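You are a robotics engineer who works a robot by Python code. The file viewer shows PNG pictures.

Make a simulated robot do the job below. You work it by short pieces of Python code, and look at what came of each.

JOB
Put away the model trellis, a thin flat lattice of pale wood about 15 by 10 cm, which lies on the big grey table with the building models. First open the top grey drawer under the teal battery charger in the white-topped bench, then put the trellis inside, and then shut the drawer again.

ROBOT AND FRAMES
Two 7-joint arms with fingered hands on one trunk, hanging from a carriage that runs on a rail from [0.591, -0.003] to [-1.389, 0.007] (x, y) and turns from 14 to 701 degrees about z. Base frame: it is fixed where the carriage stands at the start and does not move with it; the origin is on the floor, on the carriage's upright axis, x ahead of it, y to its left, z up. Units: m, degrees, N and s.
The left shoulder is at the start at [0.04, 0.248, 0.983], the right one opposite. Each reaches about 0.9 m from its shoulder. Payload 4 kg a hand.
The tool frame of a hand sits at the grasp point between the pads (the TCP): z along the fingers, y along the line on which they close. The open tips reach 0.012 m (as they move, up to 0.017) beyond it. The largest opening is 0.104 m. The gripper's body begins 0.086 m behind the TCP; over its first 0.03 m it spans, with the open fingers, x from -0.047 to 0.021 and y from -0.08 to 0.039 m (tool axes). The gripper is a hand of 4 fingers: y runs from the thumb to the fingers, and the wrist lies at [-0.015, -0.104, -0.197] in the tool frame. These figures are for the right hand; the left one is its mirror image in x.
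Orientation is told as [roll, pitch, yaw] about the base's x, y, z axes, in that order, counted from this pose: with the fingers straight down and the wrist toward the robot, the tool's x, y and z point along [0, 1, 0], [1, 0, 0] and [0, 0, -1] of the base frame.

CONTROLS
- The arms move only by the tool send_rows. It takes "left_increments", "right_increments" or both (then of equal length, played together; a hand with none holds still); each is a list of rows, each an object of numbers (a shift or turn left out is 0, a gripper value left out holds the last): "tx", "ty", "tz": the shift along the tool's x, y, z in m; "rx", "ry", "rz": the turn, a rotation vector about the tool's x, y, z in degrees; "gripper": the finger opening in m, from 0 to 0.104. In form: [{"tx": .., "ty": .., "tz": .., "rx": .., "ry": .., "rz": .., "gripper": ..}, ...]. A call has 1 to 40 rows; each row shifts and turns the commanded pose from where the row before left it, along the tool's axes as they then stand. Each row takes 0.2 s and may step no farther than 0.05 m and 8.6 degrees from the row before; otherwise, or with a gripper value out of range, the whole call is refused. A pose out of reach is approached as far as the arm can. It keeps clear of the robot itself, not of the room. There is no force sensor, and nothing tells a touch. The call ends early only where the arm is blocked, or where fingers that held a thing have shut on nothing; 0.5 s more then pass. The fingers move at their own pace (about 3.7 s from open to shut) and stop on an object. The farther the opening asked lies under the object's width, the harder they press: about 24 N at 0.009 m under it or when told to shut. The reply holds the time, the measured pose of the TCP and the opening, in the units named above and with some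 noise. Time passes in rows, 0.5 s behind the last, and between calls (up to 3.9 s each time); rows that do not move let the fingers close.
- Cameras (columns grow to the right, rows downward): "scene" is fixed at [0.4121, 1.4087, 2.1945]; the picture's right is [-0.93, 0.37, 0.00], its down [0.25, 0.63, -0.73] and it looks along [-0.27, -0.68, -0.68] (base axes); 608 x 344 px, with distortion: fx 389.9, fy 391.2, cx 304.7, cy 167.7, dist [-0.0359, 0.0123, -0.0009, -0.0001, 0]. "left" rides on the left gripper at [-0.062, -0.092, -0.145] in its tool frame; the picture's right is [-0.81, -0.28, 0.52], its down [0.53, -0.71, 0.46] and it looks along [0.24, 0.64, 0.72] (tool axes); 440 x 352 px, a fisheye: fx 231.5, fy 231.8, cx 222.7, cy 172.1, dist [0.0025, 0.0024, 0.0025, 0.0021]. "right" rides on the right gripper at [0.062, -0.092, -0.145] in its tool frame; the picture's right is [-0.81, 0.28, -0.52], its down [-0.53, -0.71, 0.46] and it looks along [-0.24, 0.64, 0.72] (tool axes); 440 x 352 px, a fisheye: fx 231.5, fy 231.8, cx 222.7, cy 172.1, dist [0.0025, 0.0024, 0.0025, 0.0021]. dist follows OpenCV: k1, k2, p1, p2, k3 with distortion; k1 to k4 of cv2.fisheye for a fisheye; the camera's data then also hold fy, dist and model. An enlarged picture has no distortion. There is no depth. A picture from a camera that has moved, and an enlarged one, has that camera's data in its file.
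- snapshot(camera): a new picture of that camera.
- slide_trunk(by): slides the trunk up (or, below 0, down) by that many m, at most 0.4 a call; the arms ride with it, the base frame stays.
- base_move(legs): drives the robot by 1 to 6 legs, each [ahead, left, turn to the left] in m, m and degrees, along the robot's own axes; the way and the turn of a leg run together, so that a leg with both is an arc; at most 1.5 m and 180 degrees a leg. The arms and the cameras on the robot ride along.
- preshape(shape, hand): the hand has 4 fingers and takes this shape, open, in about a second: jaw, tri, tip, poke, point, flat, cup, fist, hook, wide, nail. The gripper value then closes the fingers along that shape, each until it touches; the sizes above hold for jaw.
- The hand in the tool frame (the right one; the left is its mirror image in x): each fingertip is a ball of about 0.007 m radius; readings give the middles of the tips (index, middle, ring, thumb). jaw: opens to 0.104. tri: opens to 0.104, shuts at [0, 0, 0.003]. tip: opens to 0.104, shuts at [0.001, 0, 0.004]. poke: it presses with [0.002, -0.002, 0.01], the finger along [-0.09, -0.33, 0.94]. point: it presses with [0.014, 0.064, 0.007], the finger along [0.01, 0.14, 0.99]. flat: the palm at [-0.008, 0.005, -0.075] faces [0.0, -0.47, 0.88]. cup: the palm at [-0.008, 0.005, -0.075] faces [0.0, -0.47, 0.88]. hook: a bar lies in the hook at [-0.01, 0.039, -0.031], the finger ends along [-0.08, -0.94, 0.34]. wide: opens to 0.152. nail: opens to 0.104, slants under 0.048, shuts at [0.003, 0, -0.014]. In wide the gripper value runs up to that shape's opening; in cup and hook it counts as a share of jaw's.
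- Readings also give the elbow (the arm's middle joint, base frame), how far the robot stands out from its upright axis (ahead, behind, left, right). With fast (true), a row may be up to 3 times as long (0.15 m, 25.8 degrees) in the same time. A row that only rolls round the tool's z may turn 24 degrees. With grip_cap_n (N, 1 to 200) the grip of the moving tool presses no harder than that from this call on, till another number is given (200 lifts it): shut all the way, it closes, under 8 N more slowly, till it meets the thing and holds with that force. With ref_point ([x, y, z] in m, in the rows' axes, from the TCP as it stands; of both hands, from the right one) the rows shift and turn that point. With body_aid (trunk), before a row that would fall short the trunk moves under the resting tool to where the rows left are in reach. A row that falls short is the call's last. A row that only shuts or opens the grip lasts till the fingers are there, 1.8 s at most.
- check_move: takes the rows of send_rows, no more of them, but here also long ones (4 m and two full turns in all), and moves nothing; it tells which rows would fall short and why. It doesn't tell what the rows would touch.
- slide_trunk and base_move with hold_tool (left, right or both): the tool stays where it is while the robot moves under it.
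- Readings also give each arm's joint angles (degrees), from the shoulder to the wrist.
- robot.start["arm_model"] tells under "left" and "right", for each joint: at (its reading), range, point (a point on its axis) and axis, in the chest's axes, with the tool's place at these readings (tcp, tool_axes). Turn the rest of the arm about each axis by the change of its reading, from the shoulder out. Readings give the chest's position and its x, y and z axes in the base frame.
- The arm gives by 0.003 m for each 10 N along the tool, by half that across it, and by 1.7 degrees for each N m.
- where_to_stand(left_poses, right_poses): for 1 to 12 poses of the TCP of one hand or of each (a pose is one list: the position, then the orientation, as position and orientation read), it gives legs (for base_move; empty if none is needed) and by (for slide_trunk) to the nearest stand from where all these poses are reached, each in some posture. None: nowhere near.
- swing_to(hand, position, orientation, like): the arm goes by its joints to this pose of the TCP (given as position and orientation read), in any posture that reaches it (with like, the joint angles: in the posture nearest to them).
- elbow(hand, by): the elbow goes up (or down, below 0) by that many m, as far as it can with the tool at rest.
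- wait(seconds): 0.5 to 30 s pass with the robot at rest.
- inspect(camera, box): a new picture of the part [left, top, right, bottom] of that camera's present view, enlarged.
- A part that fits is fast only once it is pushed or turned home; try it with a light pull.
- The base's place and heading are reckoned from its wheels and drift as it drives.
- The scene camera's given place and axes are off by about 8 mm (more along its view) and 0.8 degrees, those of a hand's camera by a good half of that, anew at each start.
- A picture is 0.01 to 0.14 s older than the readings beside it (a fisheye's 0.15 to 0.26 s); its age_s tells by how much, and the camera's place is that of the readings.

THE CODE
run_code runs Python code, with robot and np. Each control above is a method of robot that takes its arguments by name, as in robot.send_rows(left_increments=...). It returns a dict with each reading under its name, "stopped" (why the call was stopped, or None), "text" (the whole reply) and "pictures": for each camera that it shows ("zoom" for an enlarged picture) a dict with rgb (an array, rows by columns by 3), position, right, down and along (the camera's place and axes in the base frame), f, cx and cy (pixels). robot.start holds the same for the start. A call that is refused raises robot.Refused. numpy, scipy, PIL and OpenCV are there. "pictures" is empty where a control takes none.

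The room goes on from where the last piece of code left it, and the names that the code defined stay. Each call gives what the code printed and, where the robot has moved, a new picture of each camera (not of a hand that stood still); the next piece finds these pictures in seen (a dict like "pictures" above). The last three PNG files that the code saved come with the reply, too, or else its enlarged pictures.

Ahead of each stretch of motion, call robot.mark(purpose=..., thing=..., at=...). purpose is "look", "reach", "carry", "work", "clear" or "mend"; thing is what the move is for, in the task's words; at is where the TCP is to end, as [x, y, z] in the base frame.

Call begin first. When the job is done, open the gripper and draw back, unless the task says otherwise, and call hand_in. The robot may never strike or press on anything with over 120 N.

Request:
begin()

```text
The code runs in /workdir/runs/start0.
time_s: 0.0
left_position: [0.535, 0.3283, 1.0054]
left_orientation: [0.0, -0.2, 0.1]
left_grip_width: 0.1037
left_shape: jaw
left_fingertips: [[-0.0056, 0.0579, 0.0034], [0.0108, 0.0585, 0.004], [0.0278, 0.0601, -0.0004], [0.0005, -0.0593, 0.002]]
left_joint angles: [73.2, 53.9, -31.0, 105.7, 64.5, -106.9, 32.2]
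left_elbow: [0.2432, 0.4988, 0.9491]
right_position: [0.6307, -0.0523, 0.9058]
right_orientation: [0.0, 0.0, 0.0]
right_grip_width: 0.1036
right_shape: jaw
right_fingertips: [[0.0062, 0.0577, 0.0031], [-0.0115, 0.0594, 0.0039], [-0.0277, 0.0585, -0.0003], [-0.0004, -0.059, 0.0014]]
right_joint angles: [92.7, 24.2, -75.0, 87.1, -120.9, 87.9, -120.7]
right_elbow: [0.3442, -0.356, 1.0039]
trunk travel left (down, up): [-0.105, 0.658]
robot x, y, heading: [0.0029, -0.0022, -0.2]
stands out: [0.706, 0.094, 0.584, 0.43]
chest position: [-0.0011, -0.0004, 0.9826]
chest axes: [[1.0, 0.0, 0.0], [0.0, 1.0, 0.0], [0.0, 0.0, 1.0]]
at 0 s; pictures: scene, right, left
```

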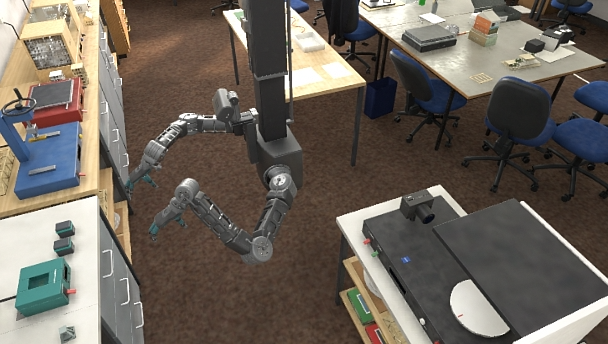

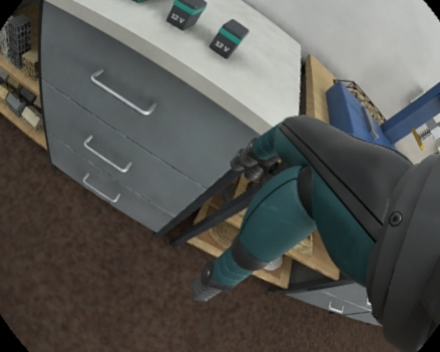

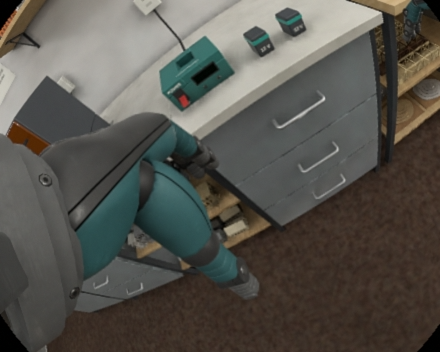

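```python
import json
s=robot.start
for k,v in s.items():
    if k not in('pictures','text'): print(k,v)
for c,p in s['pictures'].items():
    print(c,{k:v for k,v in p.items() if k!='rgb'})
from PIL import Image
r=robot.inspect(camera='scene',box=[430,40,550,110]);z1=r['pictures']['zoom']
print({k:v for k,v in z1.items() if k!='rgb'},z1['rgb'].shape)
r=robot.inspect(camera='scene',box=[340,0,608,200]);z2=r['pictures']['zoom']
r=robot.inspect(camera='scene',box=[0,180,220,344]);z3=r['pictures']['zoom']
```

```text
stopped None
time_s 0.0
left_position [0.535, 0.3283, 1.0054]
left_orientation [0.0, -0.2, 0.1]
left_grip_width 0.1037
left_shape jaw
left_fingertips [[-0.0056, 0.0579, 0.0034], [0.0108, 0.0585, 0.004], [0.0278, 0.0601, -0.0004], [0.0005, -0.0593, 0.002]]
left_joint angles [73.2, 53.9, -31.0, 105.7, 64.5, -106.9, 32.2]
left_elbow [0.2432, 0.4988, 0.9491]
right_position [0.6307, -0.0523, 0.9058]
right_orientation [0.0, 0.0, 0.0]
right_grip_width 0.1036
right_shape jaw
right_fingertips [[0.0062, 0.0577, 0.0031], [-0.0115, 0.0594, 0.0039], [-0.0277, 0.0585, -0.0003], [-0.0004, -0.059, 0.0014]]
right_joint angles [92.7, 24.2, -75.0, 87.1, -120.9, 87.9, -120.7]
right_elbow [0.3442, -0.356, 1.0039]
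trunk travel left (down, up) [-0.105, 0.658]
robot x, y, heading [0.0029, -0.0022, -0.2]
stands out [0.706, 0.094, 0.584, 0.43]
chest position [-0.0011, -0.0004, 0.9826]
chest axes [[1.0, 0.0, 0.0], [0.0, 1.0, 0.0], [0.0, 0.0, 1.0]]
arm_model {'left': {'at': [73.16, 53.95, -31.02, 105.65, 64.5, -106.93, 32.24], 'range': [[-66.0, 170.0], [-23.0, 147.0], [-147.0, 147.0], [2.0, 144.0], [-164.0, 164.0], [-115.0, 115.0], [-172.0, 172.0]], 'point': [[0.04, 0.1765, 0.0], [0.04, 0.2483, 0.0], [0.0948, 0.327, -0.0166], [0.2427, 0.5013, -0.0338], [0.3177, 0.4653, 0.0479], [0.4303, 0.3434, 0.2199], [0.4634, 0.3434, 0.176]], 'axis': [[0.0, -1.0, 0.0], [0.2897, 0.0, 0.9571], [-0.5633, -0.8085, 0.1705], [0.5139, -0.5044, -0.6939], [-0.4711, 0.5101, -0.7196], [-0.4259, -0.8459, -0.3209], [-0.6017, 0.0, 0.7987]], 'slides': [False, False, False, False, False, False, False], 'tcp': [0.5347, 0.3284, 0.0227], 'tool_axes': [[-0.0001, 1.0, -0.0001], [1.0, 0.0001, -0.0001], [-0.0001, -0.0001, -1.0]]}, 'right': {'at': [92.66, 24.23, -75.0, 87.13, -120.88, 87.94, -120.73], 'range': [[-66.0, 170.0], [-23.0, 147.0], [-147.0, 147.0], [2.0, 144.0], [-164.0, 164.0], [-115.0, 115.0], [-172.0, 172.0]], 'point': [[0.04, -0.1765, 0.0], [0.04, -0.2483, 0.0], [0.1286, -0.2882, 0.0041], [0.3474, -0.3543, 0.0223], [0.423, -0.2716, 0.0545], [0.5256, -0.0663, 0.1211], [0.5587, -0.0662, 0.0772]], 'axis': [[0.0, -1.0, 0.0], [0.0464, 0.0, -0.9989], [0.9109, -0.4104, 0.0423], [-0.1509, -0.236, 0.96], [0.429, 0.8592, 0.2787], [-0.6869, 0.5107, -0.5171], [0.6017, 0.0005, -0.7988]], 'slides': [False, False, False, False, False, False, False], 'tcp': [0.63, -0.0512, -0.0762], 'tool_axes': [[-0.0006, 1.0, 0.0002], [1.0, 0.0006, -0.0002], [-0.0002, 0.0002, -1.0]]}}
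scene {'position': array([0.4121, 1.4087, 2.1945]), 'right': array([-0.9292,  0.3696,  0.    ]), 'down': array([ 0.2519,  0.6334, -0.7317]), 'along': array([-0.2704, -0.6799, -0.6816]), 'f': 389.9, 'cx': 304.7, 'cy': 167.7, 'fy': 391.2, 'dist': array([-0.0359,  0.0123, -0.0009, -0.0001,  0.    ]), 'model': 'radial', 'age_s': 0.099}
right {'position': array([0.537 , 0.012 , 1.0518]), 'right': array([ 0.2759, -0.8106,  0.5165]), 'down': array([-0.7135, -0.5327, -0.455 ]), 'along': array([ 0.6441, -0.243 , -0.7253]), 'f': 231.5, 'cx': 222.7, 'cy': 172.1, 'fy': 231.8, 'dist': array([0.0025, 0.0024, 0.0025, 0.0021]), 'model': 'fisheye', 'age_s': 0.209}
left {'position': array([0.4437, 0.266 , 1.1498]), 'right': array([-0.2738, -0.8105, -0.5178]), 'down': array([-0.7139,  0.5321, -0.4554]), 'along': array([ 0.6446,  0.2449, -0.7242]), 'f': 231.5, 'cx': 222.7, 'cy': 172.1, 'fy': 231.8, 'dist': array([0.0025, 0.0024, 0.0025, 0.0021]), 'model': 'fisheye', 'age_s': 0.238}
{'position': array([0.4121, 1.4087, 2.1945]), 'right': array([-0.9292,  0.3696,  0.    ]), 'down': array([ 0.2519,  0.6334, -0.7317]), 'along': array([-0.2704, -0.6799, -0.6816]), 'f': 1889.2, 'cx': -604.2, 'cy': 625.0, 'age_s': 0.099} (346, 608, 3)
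at 0 s; pictures: 002_zoom.png, 003_zoom.png, 004_zoom.png
```

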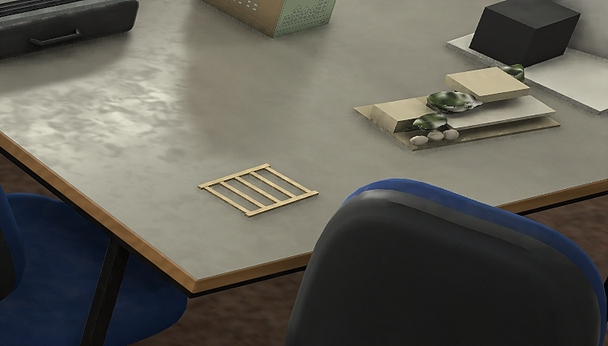

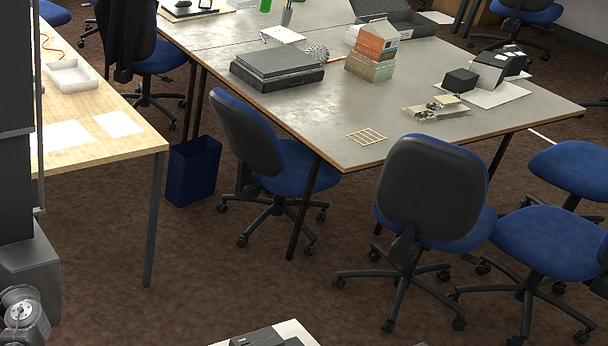

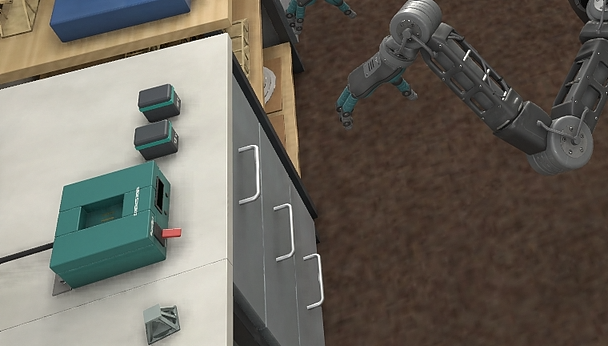

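```python
import cv2
from scipy.spatial.transform import Rotation as Rot
np.set_printoptions(precision=4,suppress=True)
def axes(c): return np.array([c['right'],c['down'],c['along']]).T
def Kof(c): return np.array([[c['f'],0,c['cx']],[0,c.get('fy',c['f']),c['cy']],[0,0,1.]])
def ray(c,u,v):
    p=np.array([[[u,v]]],float);K=Kof(c)
    m=c.get('model')
    if m=='fisheye': q=cv2.fisheye.undistortPoints(p,K,np.array(c['dist'],float))[0,0]
    elif m=='radial': q=cv2.undistortPoints(p,K,np.array(c['dist'],float))[0,0]
    else: q=np.array([(u-c['cx'])/K[0,0],(v-c['cy'])/K[1,1]])
    d=axes(c)@np.array([q[0],q[1],1]);return np.array(c['position']),d/np.linalg.norm(d)
def proj(c,P):
    q=(np.atleast_2d(P)-c['position'])@axes(c);K=Kof(c);m=c.get('model')
    if m=='fisheye': return cv2.fisheye.projectPoints(q[None],np.zeros(3),np.zeros(3),K,np.array(c['dist'],float))[0][0]
    if m=='radial': return cv2.projectPoints(q,np.zeros(3),np.zeros(3),K,np.array(c['dist'],float))[0][:,0]
    return (q@K.T)[:,:2]/q[:,2:]
def onz(c,u,v,z):
    o,d=ray(c,u,v);return o+d*(z-o[2])/d[2]
def tri(*obs):
    A=np.zeros((3,3));b=np.zeros(3);rs=[ray(*o) for o in obs]
    for o,d in rs:
        M=np.eye(3)-np.outer(d,d);A+=M;b+=M@o
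    P=np.linalg.solve(A,b)
    return P,[round(float(np.linalg.norm(np.cross(P-o,d))),4) for o,d in rs]
def zoom(cam,box): return robot.inspect(camera=cam,box=[int(x) for x in box])['pictures']['zoom']
def save(c,name,k=1):
    im=Image.fromarray(np.asarray(c['rgb']).astype('uint8'));im.resize((int(im.width*k),int(im.height*k)),Image.LANCZOS).save(name)
S0=s['pictures']
hl=zoom('left',[255,70,345,142]);hr=zoom('right',[80,55,170,127]);hs=zoom('scene',[70,240,150,285])
for h in(hl,hr,hs):print(h['rgb'].shape)
```

```text
(440, 440, 3)
(440, 440, 3)
(346, 608, 3)
at 0 s; pictures: 005_zoom.png, 006_zoom.png, 007_zoom.png
```

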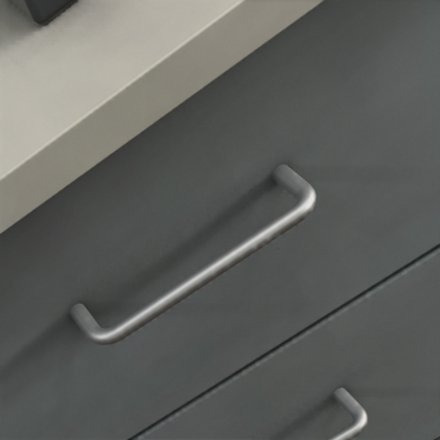

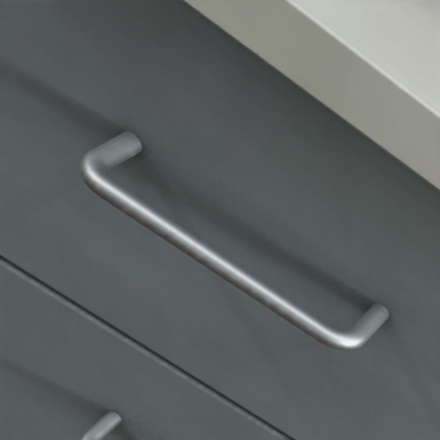

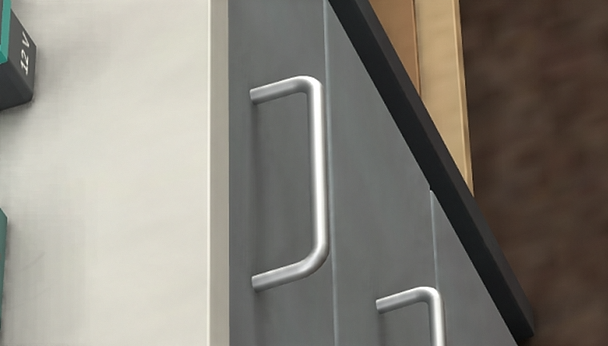

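```python
for n,(a,b,c) in dict(A=((78,312),(131,143),(253,284)),B=((282,173),(379,314),(252,96)),Ac=((101,343),(83,168),(323,262)),Bc=((315,202),(350,347),(315,80))).items():
    print(n,tri((hl,*a),(hr,*b)),tri((hl,*a),(hr,*b),(hs,*c)))
save(S0['left'],'l.png',2.5);save(S0['right'],'r.png',2.5);save(S0['scene'],'s.png',2.5)
```

```text
A (array([0.8782, 0.2309, 0.7206]), [0.0022, 0.0022]) (array([0.8954, 0.238 , 0.7017]), [0.0085, 0.0057, 0.006])
B (array([0.8784, 0.0877, 0.7203]), [0.0018, 0.0018]) (array([0.8976, 0.0895, 0.6974]), [0.0101, 0.0057, 0.0096])
Ac (array([0.8438, 0.231 , 0.7215]), [0.0024, 0.0024]) (array([0.8577, 0.238 , 0.7034]), [0.0083, 0.0059, 0.0069])
Bc (array([0.846 , 0.0875, 0.7185]), [0.0025, 0.0025]) (array([0.8623, 0.0895, 0.6961]), [0.0099, 0.0064, 0.0102])
at 0 s; pictures: l.png, r.png, s.png
```

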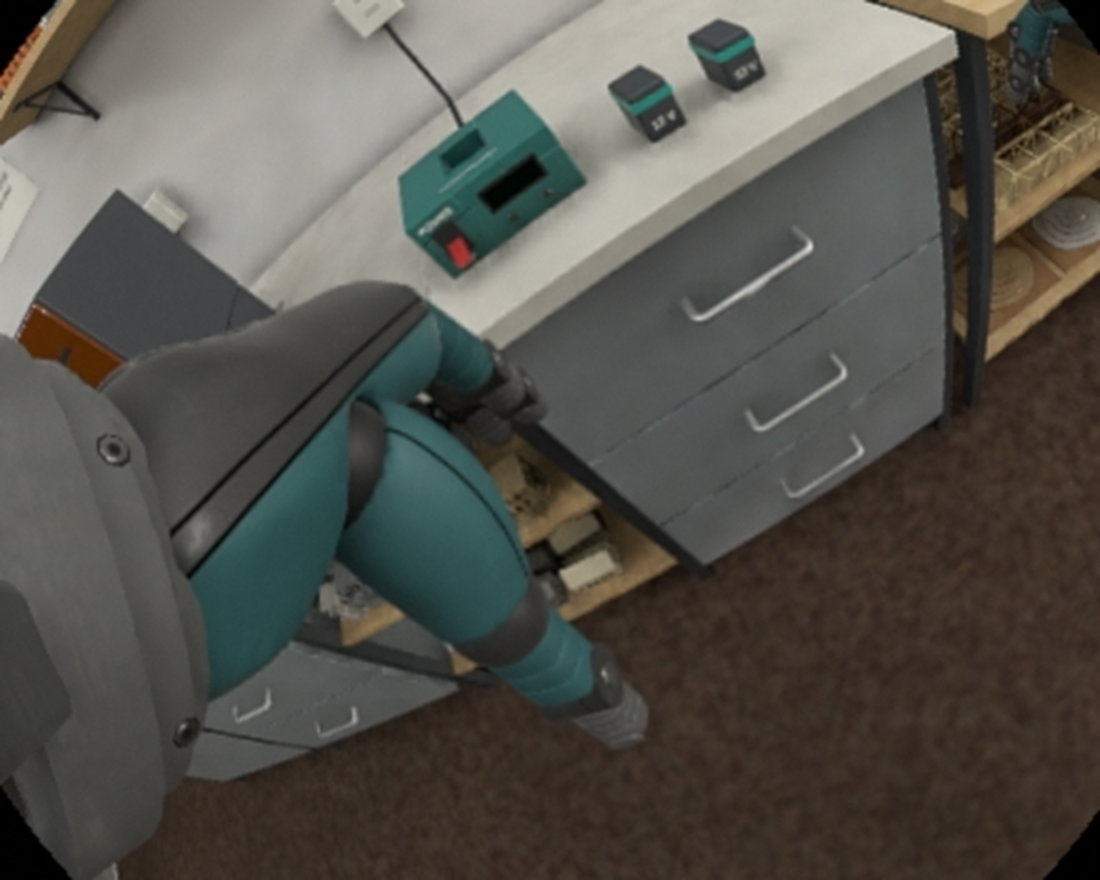

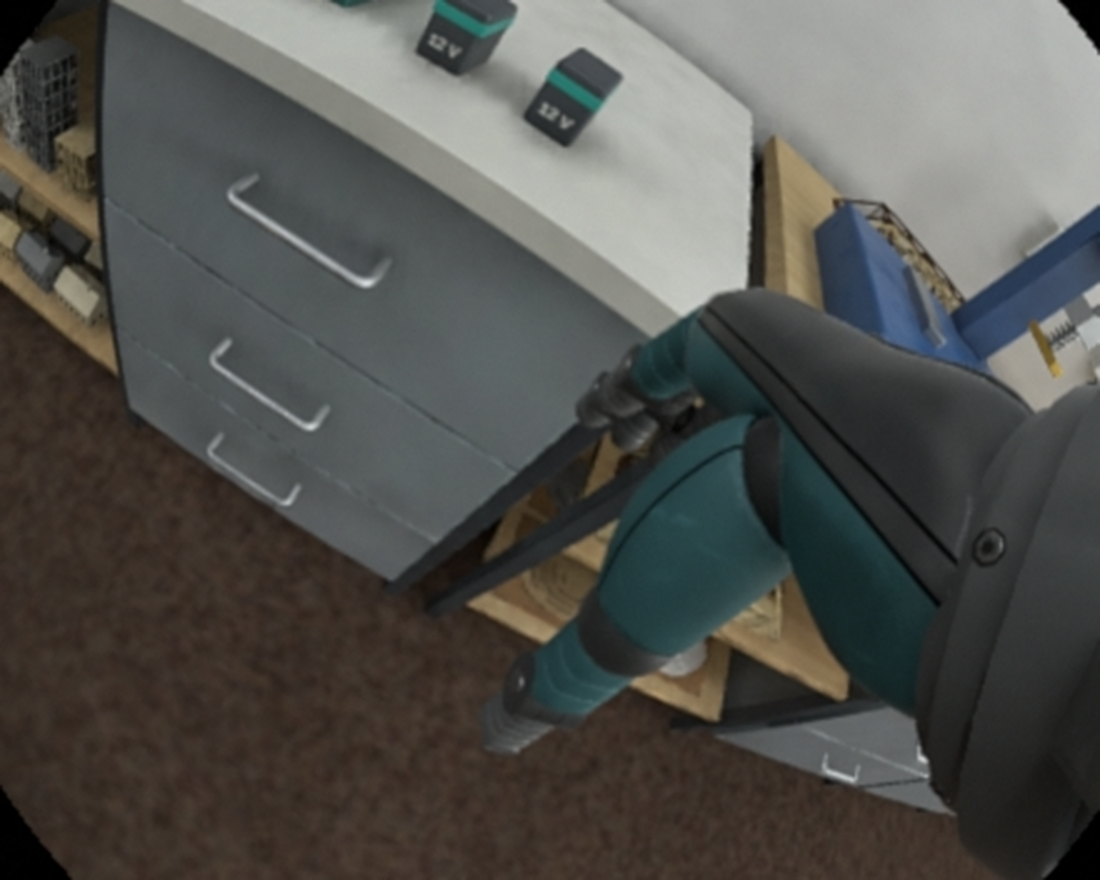

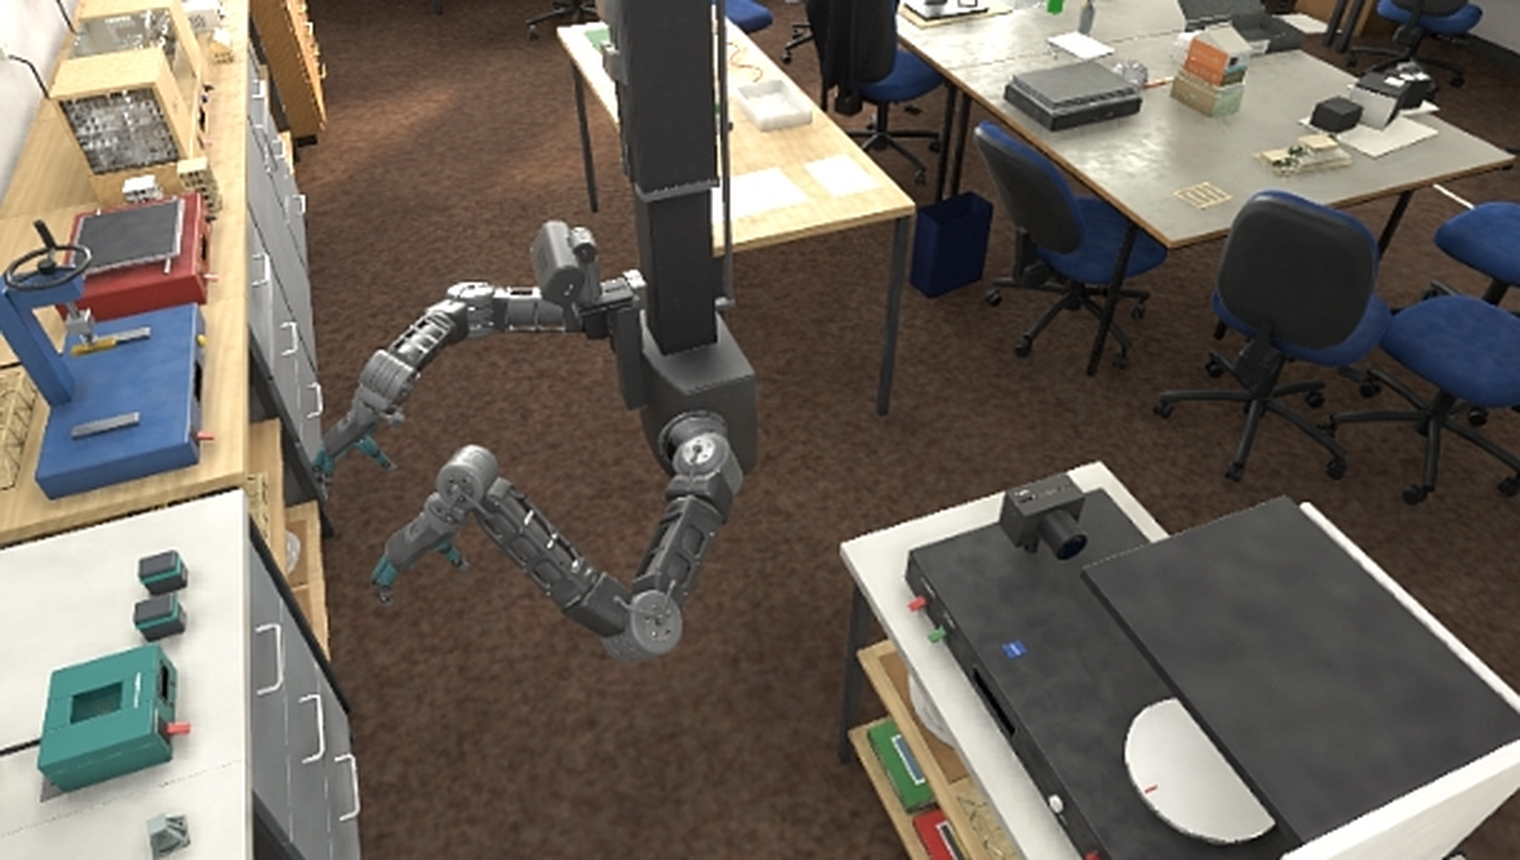

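```python
L,Rr,Sc=S0['left'],S0['right'],S0['scene']
def k(u,v,f=2.5): return ((u+.5)/f-.5,(v+.5)/f-.5)
print('footL',tri((L,*k(708,575)),(Rr,*k(136,424))),onz(L,*k(708,575),0),onz(Rr,*k(136,424),0))
print('footR',tri((L,*k(940,431)),(Rr,*k(390,592))),onz(L,*k(940,431),0),onz(Rr,*k(390,592),0),onz(Sc,*k(347,712),0))
print('gapL',tri((L,*k(590,465)),(Rr,*k(104,199))))
print('gapR',tri((L,*k(941,235)),(Rr,*k(518,472))))
print('bat',tri((L,*k(735,92)),(Rr,*k(525,117))),tri((L,*k(766,73)),(Rr,*k(565,147))))
for z in(.72,.75,.78):
    print(z,'trel',[onz(z1,*p,z) for p in[(198,187),(267,164),(318,193),(248,216)]],'corner',onz(z1,193,281,z))
print('tableleg',onz(Sc,*k(1090,373),0),'woodleg',onz(Sc,*k(883,415),0),[onz(Sc,*k(914,205),z) for z in(.72,.75)])
print('chair',onz(Sc,*k(1258,410),.1),[onz(Sc,*k(1300,195),z) for z in(.9,.95,1,1.05)])
print('chair2',onz(Sc,*k(1070,285),.1),[onz(Sc,*k(1010,140),z) for z in(.9,.95,1,1.05)])
print('white',[onz(Sc,*k(*p),z) for p in[(840,545),(1100,462)] for z in(.8,.9)])
def Rof(o): return Rot.from_euler('xyz',o,degrees=True).as_matrix()@np.array([[0,1,0],[1,0,0],[0,0,-1.]]).T
for h in('left','right'):
    T=np.array(s[h+'_fingertips'])@Rof(s[h+'_orientation']).T+s[h+'_position'];print(h,T,proj(Sc,T))
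zf=zoom('scene',[110,160,210,250])
for h in('left','right'):
    T=np.array(s[h+'_fingertips'])@Rof(s[h+'_orientation']).T+s[h+'_position'];print(h,proj(zf,T))
zt=zoom('scene',[460,66,502,90])
save(zf,'a.png',2.5);save(zt,'b.png',2)
```

```text
footL (array([ 0.9174,  0.4657, -0.0519]), [0.0032, 0.0032]) [0.8937 0.4564 0.    ] [0.9027 0.4454 0.    ]
footR (array([ 0.93  , -0.1609, -0.1038]), [0.0048, 0.0048]) [ 0.8851 -0.1259  0.    ] [ 0.8993 -0.1447  0.    ] [ 0.9117 -0.1669  0.    ]
gapL (array([0.8802, 0.4371, 0.5719]), [0.0012, 0.0012])
gapR (array([ 0.8881, -0.1267,  0.5625]), [0.0028, 0.0028])
bat (array([0.9535, 0.0632, 0.8584]), [0.0025, 0.0025]) (array([0.9497, 0.0241, 0.8598]), [0.0011, 0.0011])
0.72 trel [array([-1.6713, -0.5204,  0.72  ]), array([-1.8166, -0.5376,  0.72  ]), array([-1.8288, -0.4386,  0.72  ]), array([-1.6849, -0.424 ,  0.72  ])] corner [-1.4926 -0.3102  0.72  ]
0.75 trel [array([-1.6289, -0.4812,  0.75  ]), array([-1.7713, -0.498 ,  0.75  ]), array([-1.7832, -0.401 ,  0.75  ]), array([-1.6423, -0.3868,  0.75  ])] corner [-1.4539 -0.2753  0.75  ]
0.78 trel [array([-1.5865, -0.4419,  0.78  ]), array([-1.7259, -0.4584,  0.78  ]), array([-1.7376, -0.3635,  0.78  ]), array([-1.5996, -0.3495,  0.78  ])] corner [-1.4151 -0.2403  0.78  ]
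tableleg [-1.6113 -0.5799  0.    ] woodleg [-0.8395 -0.6548  0.    ] [array([-0.9213, -0.7497,  0.72  ]), array([-0.8941, -0.7058,  0.75  ])]
chair [-1.9161 -0.1345  0.1   ] [array([-1.7313, -0.1624,  0.9   ]), array([-1.6485, -0.1017,  0.95  ]), array([-1.5658, -0.0411,  1.    ]), array([-1.483 ,  0.0196,  1.05  ])]
chair2 [-1.7521 -0.9394  0.1   ] [array([-1.1807, -0.7001,  0.9   ]), array([-1.1192, -0.6187,  0.95  ]), array([-1.0577, -0.5372,  1.    ]), array([-0.9961, -0.4558,  1.05  ])]
white [array([-0.1494,  0.3844,  0.8   ]), array([-0.1091,  0.4579,  0.9   ]), array([-0.7271,  0.3843,  0.8   ]), array([-0.6454,  0.4577,  0.9   ])]
left [[0.5929 0.3228 1.0022]
 [0.5935 0.3392 1.0016]
 [0.595  0.3562 1.006 ]
 [0.4757 0.3287 1.0032]] [[157.7664 227.2288]
 [158.1411 230.5198]
 [157.9388 233.2416]
 [188.2973 219.5548]]
right [[ 0.6884 -0.0461  0.9027]
 [ 0.6901 -0.0638  0.9019]
 [ 0.6892 -0.08    0.9061]
 [ 0.5717 -0.0527  0.9044]] [[133.2679 187.8383]
 [132.679  185.5093]
 [132.3734 182.524 ]
 [158.7108 180.1002]]
left [[296.2105 256.9498]
 [297.6045 269.5554]
 [296.7722 279.9924]
 [414.212  227.1358]]
right [[201.7011 106.4334]
 [199.432   97.5225]
 [198.2665  86.0976]
 [300.3963  76.6593]]
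at 0 s; pictures: a.png, b.png
```

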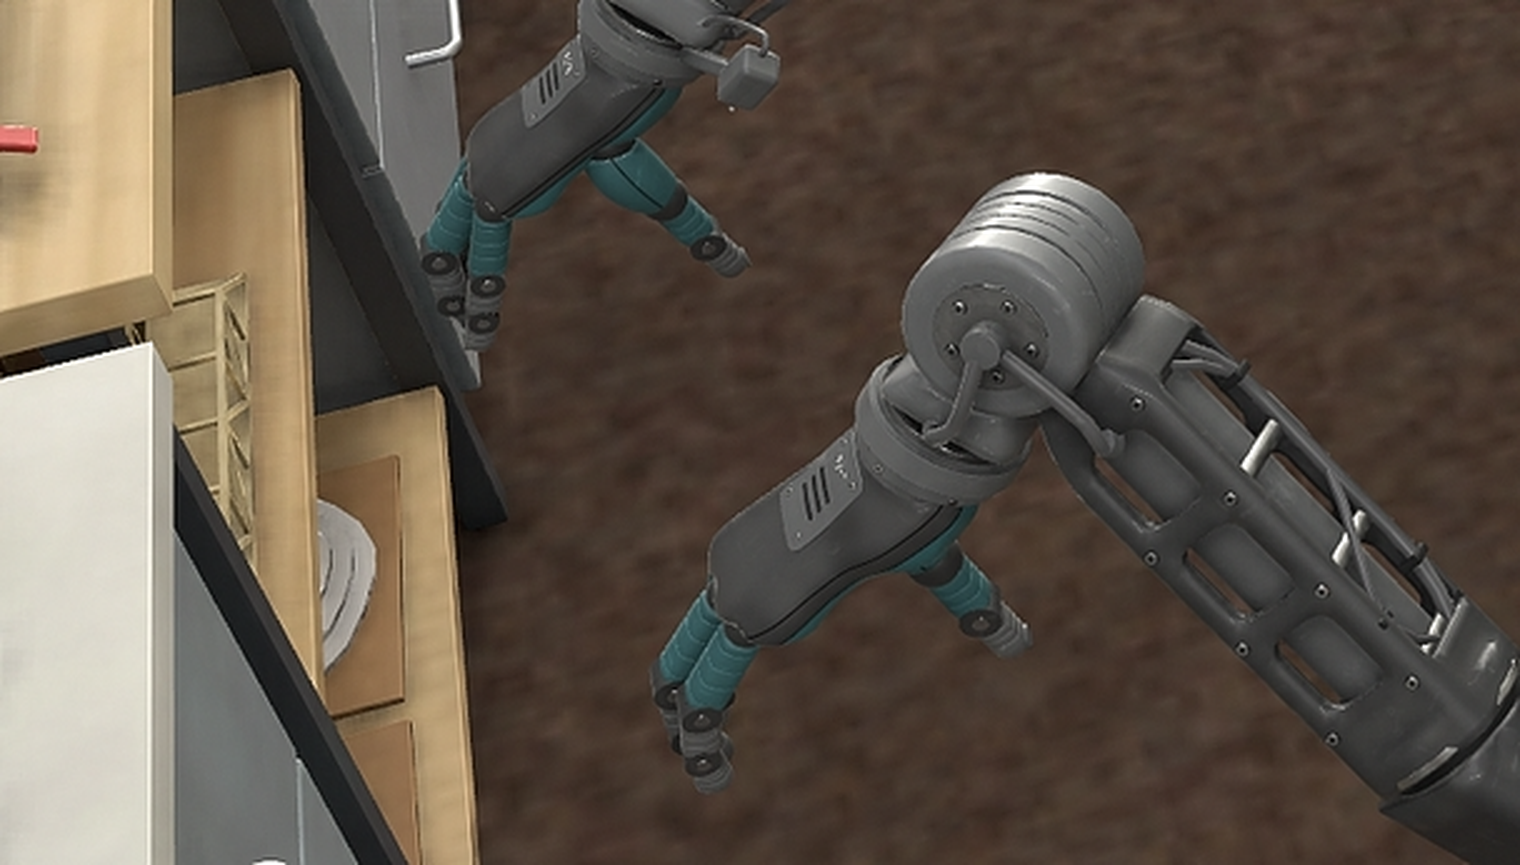

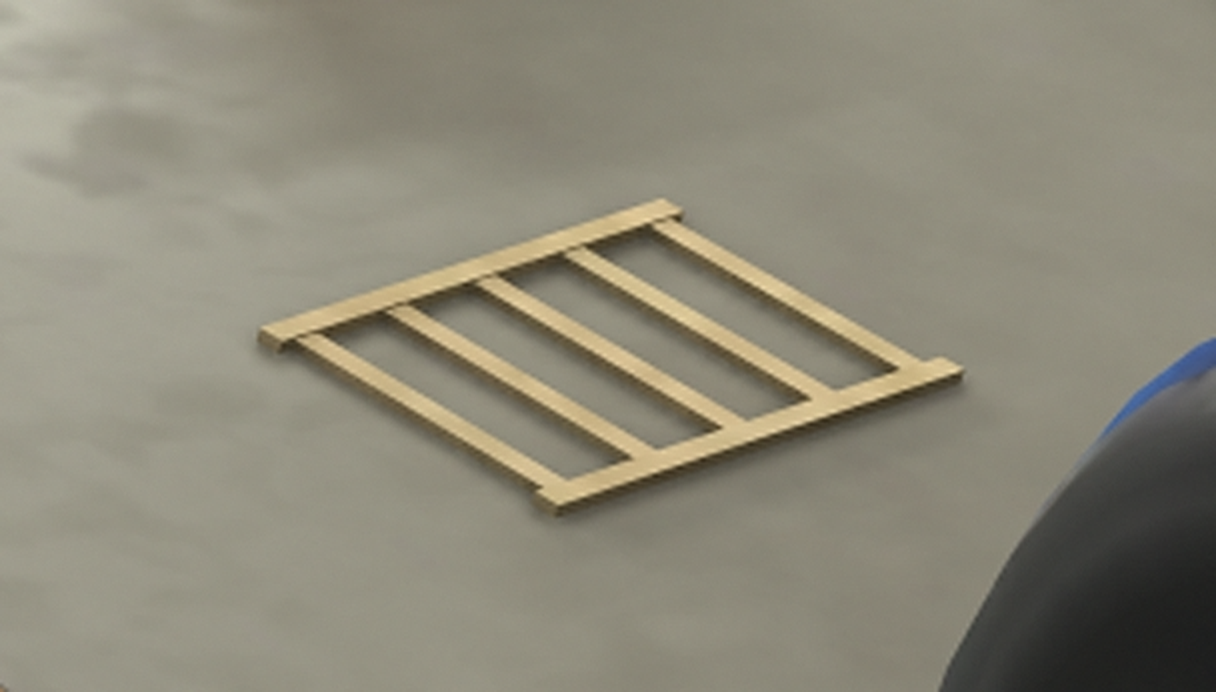

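```python
from scipy.optimize import least_squares
from scipy.spatial.transform import Slerp
st=dict(s)
def upd(r):
    st.update({k:v for k,v in r.items() if k!='pictures'});return r
def show(r,hs=('left','right')):
    print('stopped',r.get('stopped'),'t',r.get('time_s'),'base',r.get('robot x, y, heading'),'chest',r.get('chest position'))
    for h in hs: print(h,*[r.get(h+'_'+n) for n in('position','orientation','grip_width','joint angles','elbow')])
R0=np.array([[0,1,0],[1,0,0],[0,0,-1.]]).T
def ori(R): return Rot.from_matrix(R@R0.T).as_euler('xyz',degrees=True)
def pose(h,r=None):
    r=r or st;return np.array(r[h+'_position']),Rof(r[h+'_orientation'])
def fix(c,x):
    c=dict(c);A=axes(c);c['position']=np.array(c['position'])+x[3:6];A=Rot.from_rotvec(x[:3]).as_matrix()@A
    c['right'],c['down'],c['along']=A.T;return c
def tips(h,r=None):
    r=r or st;p,R=pose(h,r);return np.array(r[h+'_fingertips'])@R.T+p
def torows(p,R,path):
    rows=[]
    for q,Q,g in path:
        t=R.T@(q-p);w=Rot.from_matrix(R.T@Q).as_rotvec(degrees=True)
        d=dict(zip(('tx','ty','tz','rx','ry','rz'),map(float,[*t,*w])))
        if g is not None:d['gripper']=float(g)
        rows.append(d);p,R=q,Q
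    return rows
def curve(p,R,ctrl,Q=None,step=.035,deg=7,g=None,ease=True):
    Q=R if Q is None else Q
    C=np.array([p]+[np.array(c,float) for c in ctrl]);u=np.linspace(0,1,400)
    from scipy.special import comb
    m=len(C)-1;B=sum(comb(m,i)*(u**i*(1-u)**(m-i))[:,None]*C[i] for i in range(m+1))
    a=np.r_[0,np.cumsum(np.linalg.norm(np.diff(B,axis=0),axis=1))]+u*1e-9
    w=Rot.from_matrix(R.T@Q).as_rotvec();e=.5 if ease else 0
    n=max(1,int(np.ceil((1+e/2)*max(a[-1]/step,np.degrees(np.linalg.norm(w))/deg))))
    out=[]
    for i in range(1,n+1):
        t=i/n;t=(1-e)*t+e*(3*t*t-2*t**3)
        out.append((np.array([np.interp(t*a[-1],a,B[:,j]) for j in range(3)]),R@Rot.from_rotvec(w*t).as_matrix(),g))
    return out
def plan(h,ctrl,Q=None,**kw):
    p,R=pose(h);return torows(p,R,curve(p,R,ctrl,Q,**kw))
obs=[(tips('left')[3],k(1012,637)),(tips('right')[3],k(732,260)),(tips('left')[2],k(712,775)),(tips('right')[0],k(482,333))]
def res(x):
    c=fix(zf,x);return np.r_[np.concatenate([(proj(c,P)[0]-u)/2 for P,u in obs]),x[:3]/.01,x[3:]/.008]
xs=least_squares(res,np.zeros(6)).x;print(np.degrees(xs[:3]),xs[3:],res(xs))
for n,(a,b,c) in dict(A=((78,312),(131,143),(253,284)),B=((282,173),(379,314),(252,96)),Ac=((101,343),(83,168),(323,262)),Bc=((315,202),(350,347),(315,80))).items():
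    print(n,tri((hl,*a),(hr,*b),(fix(hs,xs),*c)))
for z in(.72,.75,.78):
    P=np.array([onz(fix(zt,xs),*k(*p,2),z) for p in[(258,328),(666,198),(964,371),(557,505)]]);print(z,P,np.linalg.norm(P-np.roll(P,1,0),axis=1),onz(fix(z1,xs),193,281,z))
for pit in(-60,-50,-40):
    Q=Rof([0,pit,0]);bar=np.array([.848,.16,.718]);t=bar-Q@np.array([.01,.039,-.031])
    print(pit,Q[:,2],t,robot.check_move(left_increments=plan('left',[t],Q))['text'])
```

```text
[-0.7606  0.404  -0.1069] [-0.0059 -0.0034  0.002 ] [-0.0615  0.3906 -0.4415 -0.244   0.6522 -0.4617 -0.1313  0.1533 -1.3274
  0.705  -0.1865 -0.7334 -0.4203  0.251 ]
A (array([0.8731, 0.2295, 0.7252]), [0.0027, 0.0029, 0.0011])
B (array([0.8727, 0.0881, 0.7251]), [0.0021, 0.0028, 0.0014])
Ac (array([0.8365, 0.2294, 0.7274]), [0.0025, 0.0045, 0.0029])
Bc (array([0.8382, 0.0883, 0.7248]), [0.0024, 0.0046, 0.003])
0.72 [[-1.7555 -0.6014  0.72  ]
 [-1.9073 -0.6183  0.72  ]
 [-1.9162 -0.5128  0.72  ]
 [-1.7666 -0.4964  0.72  ]] [0.1056 0.1527 0.1059 0.1505] [-1.5632 -0.3757  0.72  ]
0.75 [[-1.7116 -0.5606  0.75  ]
 [-1.8603 -0.5772  0.75  ]
 [-1.8691 -0.4738  0.75  ]
 [-1.7225 -0.4577  0.75  ]] [0.1035 0.1496 0.1037 0.1475] [-1.5232 -0.3395  0.75  ]
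0.78 [[-1.6676 -0.5199  0.78  ]
 [-1.8133 -0.536   0.78  ]
 [-1.8219 -0.4348  0.78  ]
 [-1.6783 -0.4191  0.78  ]] [0.1013 0.1465 0.1016 0.1444] [-1.4832 -0.3033  0.78  ]
-60 [ 0.866  0.    -0.5  ] [0.8553 0.15   0.6687] every row is in reach
left fingertips at the last pose, as now bent (base frame): [[0.885, 0.144, 0.717], [0.887, 0.161, 0.717], [0.884, 0.178, 0.72], [0.826, 0.15, 0.616]]
-50 [ 0.766   0.     -0.6428] [0.8467 0.15   0.6682] every row is in reach
left fingertips at the last pose, as now bent (base frame): [[0.885, 0.144, 0.71], [0.886, 0.161, 0.71], [0.884, 0.178, 0.713], [0.808, 0.15, 0.621]]
-40 [ 0.6428  0.     -0.766 ] [0.8381 0.15   0.6692] every row is in reach
left fingertips at the last pose, as now bent (base frame): [[0.883, 0.144, 0.703], [0.884, 0.161, 0.703], [0.882, 0.178, 0.707], [0.792, 0.15, 0.629]]
at 0 s; pictures: scene
```

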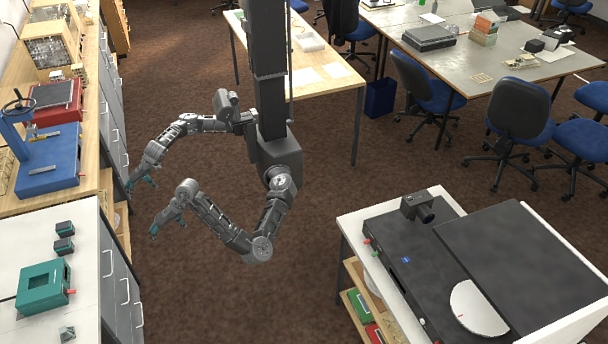

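```python
Q=Rof([0,-55,0]);bar=np.array([.84,.159,.724]);hk=np.array([.01,.039,-.031])
t=bar-Q@hk+[-.07,0,.055]
robot.mark(purpose='reach',thing='top grey drawer handle',at=list(map(float,bar-Q@hk)))
r=upd(robot.preshape(shape='hook',hand='left'));print(r['left_fingertips'],r['left_grip_width'])
r=upd(robot.send_rows(left_increments=plan('left',[[.63,.18,.77],t],Q,step=.04)));show(r);print(r['left_fingertips'],tips('left'))
P1=r['pictures'];r1=r
a1=zoom('scene',[100,225,190,295]);b1=zoom('right',[40,40,180,152])
```

```text
[[-0.0086, 0.0346, -0.0161], [0.0105, 0.0394, -0.0096], [0.0294, 0.0349, -0.015], [-0.0512, 0.0491, -0.0423]] 0.0398
stopped None t 5.0 base [0.0029, -0.0022, -0.2] chest [-0.0012, -0.0004, 0.983]
left [0.771, 0.1486, 0.7295] [0.2, -55.0, -0.2] 0.0398 [40.0, 23.1, -48.1, 77.9, -46.4, -35.9, 87.5] [0.2536, 0.3544, 0.7603]
right [0.6306, -0.0522, 0.9056] [0.0, 0.0, 0.0] 0.1036 [92.6, 24.2, -75.0, 87.2, -120.9, 87.9, -120.7] [0.3442, -0.356, 1.0039]
[[-0.0082, 0.0332, -0.0159], [0.0093, 0.0367, -0.0111], [0.0286, 0.0304, -0.0164], [-0.0502, 0.0491, -0.0414]] [[0.777  0.1403 0.7658]
 [0.783  0.1578 0.7659]
 [0.775  0.1771 0.7639]
 [0.7652 0.0983 0.7934]]
at 5 s; pictures: scene, left, 016_zoom.png, 017_zoom.png
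```

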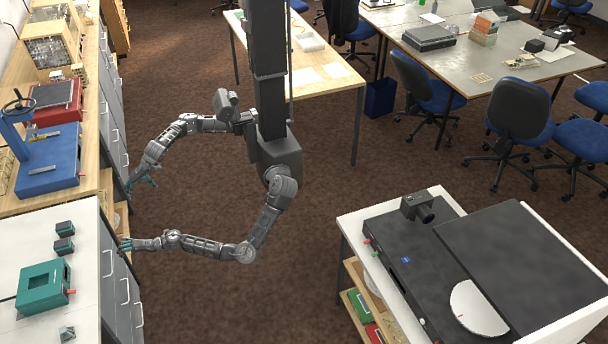

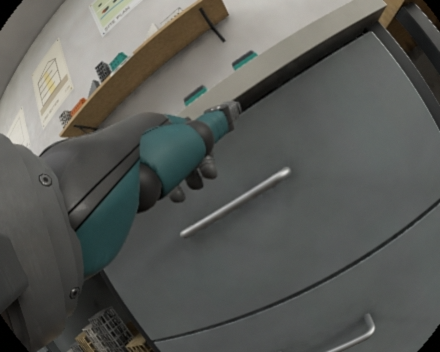

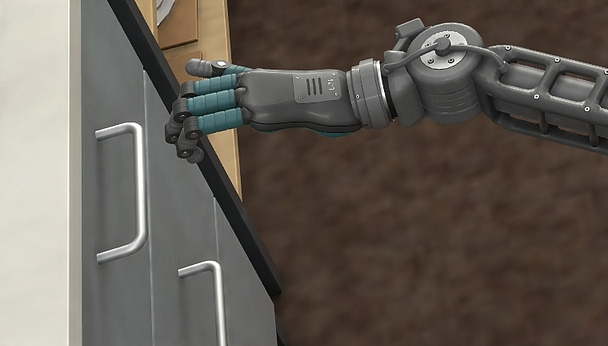

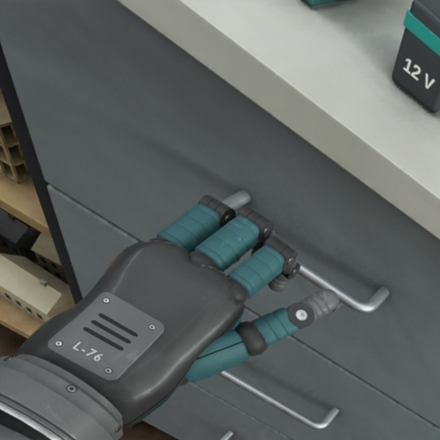

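```python
c1=zoom('left',[160,130,300,260]);d1=zoom('scene',[88,232,148,284])
print(proj(c1,tips('left')),proj(fix(d1,xs),tips('left')))
save(c1,'a.png',2.5);save(d1,'b.png',2.5)
```

```text
[[152.382  140.915 ]
 [111.1557 171.941 ]
 [ 51.7508 215.3523]
 [213.9107 -41.0383]] [[332.5371 115.8208]
 [324.3096 138.3519]
 [339.1287 158.8668]
 [335.2616  39.1654]]
at 5 s; pictures: a.png, b.png
```

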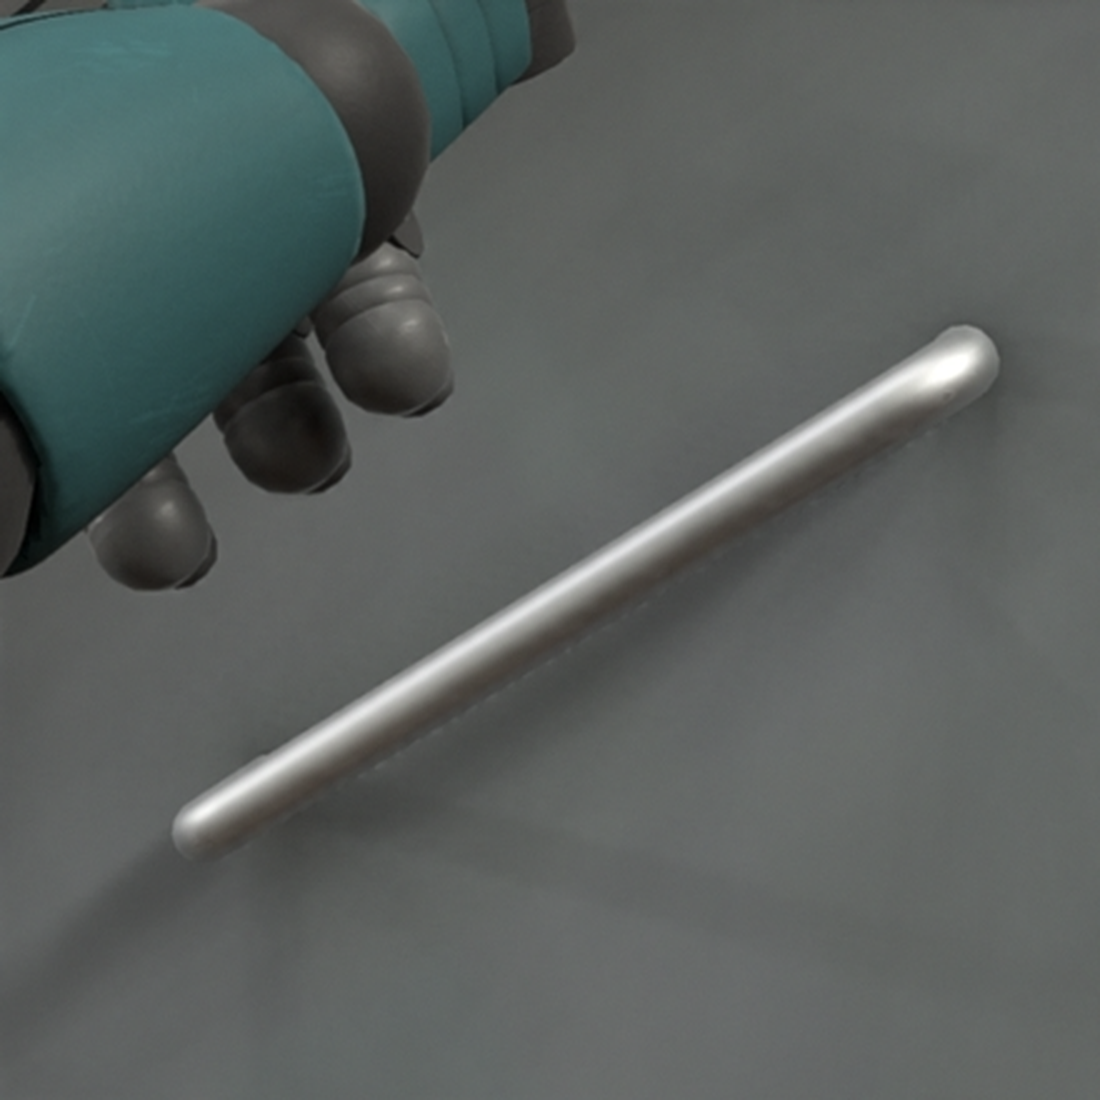

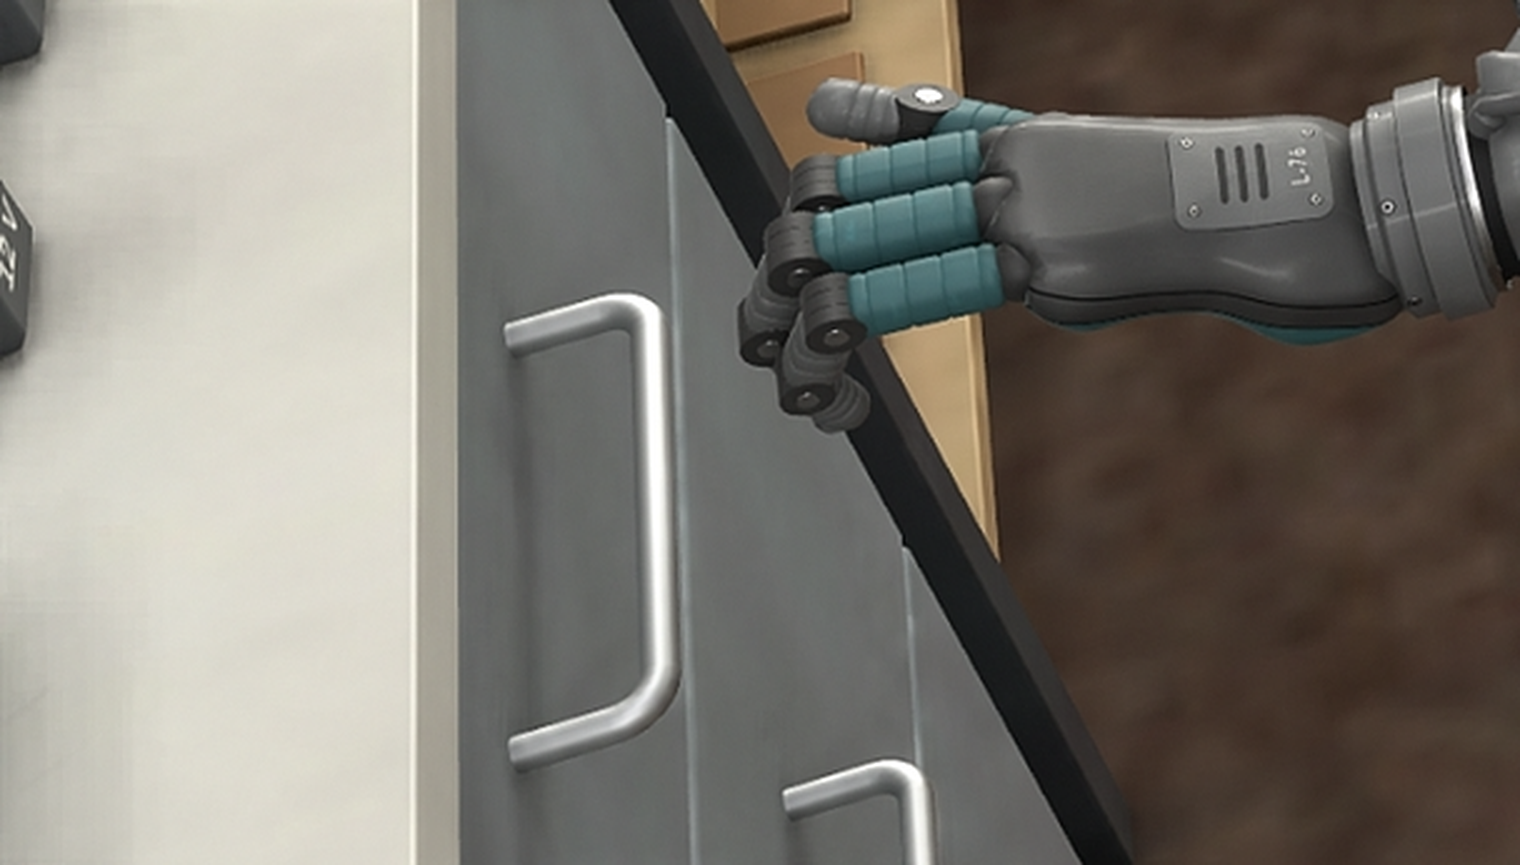

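```python
obs2=[(zf,P,u) for P,u in obs]+[(d1,tips('left')[2],k(845,408)),(d1,tips('left')[3],k(832,108))]
def res(x): return np.r_[np.concatenate([(proj(fix(c,x),P)[0]-u)/2 for c,P,u in obs2]),x[:3]/.01,x[3:]/.008]
xs=least_squares(res,np.zeros(6)).x;print(np.degrees(xs[:3]),xs[3:],res(xs))
for n,(a,b,c,d) in dict(A=((78,312),(131,143),(253,284),None),B=((282,173),(379,314),(252,96),None),Ac=((101,343),(83,168),(323,262),(197,835)),Bc=((315,202),(350,347),(315,80),(968,360))).items():
    o=[(hl,*a),(hr,*b),(fix(hs,xs),*c)]+([(c1,*k(*d))] if d else [])
    print(n,tri(*o),tri(*o[2:]) if d else onz(*o[2],.722))
def path_in(pit,bar):
    Q=Rof([0,pit,0]);m=np.array([.01,.034,-.0145])
    top=bar+[.016,0,.024]-Q@m;low=bar+[.015,0,-.022]-Q@m
    p,R=pose('left')
    return Q,top,low,torows(p,R,curve(p,R,[top],Q,step=.025)+curve(top,Q,[low],step=.02))
for pit in(-65,-70):
    Q,top,low,rows=path_in(pit,np.array([.84,.159,.722]));print(top,low,robot.check_move(left_increments=rows)['text'])
# bench edge direction
print([onz(fix(Sc,xs),*k(*p),.86) for p in[(243,490),(246,855)]],[onz(L,*k(*p),.86) for p in[(955,35),(490,335)]])
```

```text
[-0.8716  0.4105 -0.2201] [-0.0035 -0.0048 -0.0035] [-0.052   0.6853 -0.8136  0.1933  0.4965 -0.008  -0.6379  0.697  -0.0256
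 -0.4804  0.5654 -0.4931 -1.5212  0.7164 -0.3841 -0.4423 -0.5944 -0.4325]
A (array([0.8714, 0.2288, 0.7269]), [0.0033, 0.0031, 0.0014]) [0.872  0.2238 0.722 ]
B (array([0.8707, 0.088 , 0.7271]), [0.0028, 0.003, 0.0015]) [0.8709 0.083  0.722 ]
Ac (array([0.8359, 0.2277, 0.7285]), [0.0042, 0.0038, 0.0037, 0.0029]) (array([0.8337, 0.2251, 0.7275]), [0.0023, 0.0023])
Bc (array([0.8355, 0.0886, 0.7285]), [0.0035, 0.0048, 0.0027, 0.0013]) (array([0.833 , 0.0893, 0.729 ]), [0.0012, 0.0012])
[0.8548 0.149  0.7091] [0.8538 0.149  0.6631] left hand would fall short: row 8 (row 8: the arm is stretched; short by 0.007 m and 0.0 degrees; the last pose is in reach with the trunk moved by -0.05 m; with body_aid the robot looks for a place from which the rows are in reach)
left fingertips at the last pose, as now bent (base frame): [[0.854, 0.141, 0.699], [0.861, 0.159, 0.7], [0.853, 0.177, 0.697], [0.838, 0.099, 0.724]]
[0.858  0.149  0.7091] [0.857  0.149  0.6631] left hand would fall short: row 6, 7, 8 (row 6: the arm is stretched; short by 0.009 m and 0.0 degrees; the last pose is in reach with the trunk moved by -0.05 m; with body_aid the robot looks for a place from which the rows are in reach)
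left fingertips at the last pose, as now bent (base frame): [[0.854, 0.141, 0.699], [0.861, 0.159, 0.701], [0.853, 0.177, 0.697], [0.836, 0.099, 0.723]]
[array([ 0.8489, -0.15  ,  0.86  ]), array([0.8506, 0.598 , 0.86  ])] [array([ 0.8428, -0.1433,  0.86  ]), array([0.8375, 0.3902, 0.86  ])]
at 5 s; pictures: scene
```

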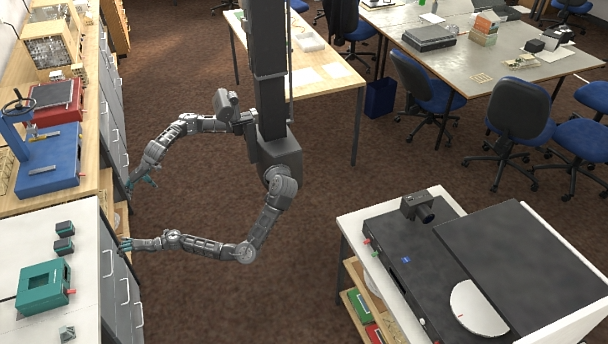

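```python
bar=np.array([.835,.158,.7285])
Q,top,low,rows=path_in(-65,bar);print(top,low,robot.check_move(left_increments=rows)['text'])
robot.mark(purpose='reach',thing='top grey drawer handle',at=list(map(float,low)))
r=upd(robot.send_rows(left_increments=plan('left',[top+[-.001,0,-.004]],Q,step=.025)));show(r);print(tips('left'))
c2=zoom('left',[130,110,310,270]);d2=zoom('scene',[88,232,148,284]);b2=zoom('right',[70,40,180,140])
save(c2,'a.png',1.5);save(d2,'b.png',2);save(b2,'c.png',1.5)
```

```text
[0.8498 0.148  0.7156] [0.8488 0.148  0.6696] every row is in reach
left fingertips at the last pose, as now bent (base frame): [[0.849, 0.14, 0.705], [0.856, 0.158, 0.707], [0.848, 0.176, 0.704], [0.833, 0.098, 0.731]]
stopped None t 6.3 base [0.0029, -0.0022, -0.2] chest [-0.0013, -0.0003, 0.983]
left [0.8486, 0.1491, 0.7107] [0.2, -64.6, -0.4] 0.0398 [52.0, 9.6, -53.8, 40.2, -90.0, -33.4, 135.7] [0.3055, 0.2781, 0.796]
right [0.6305, -0.052, 0.9057] [0.0, 0.0, 0.0] 0.1036 [92.6, 24.2, -75.0, 87.2, -120.9, 87.9, -120.7] [0.3442, -0.356, 1.0039]
[[0.8484 0.1408 0.7475]
 [0.8544 0.1583 0.7486]
 [0.8469 0.1777 0.7452]
 [0.8321 0.0989 0.7727]]
at 6 s; pictures: scene, left, a.png, b.png, c.png
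```

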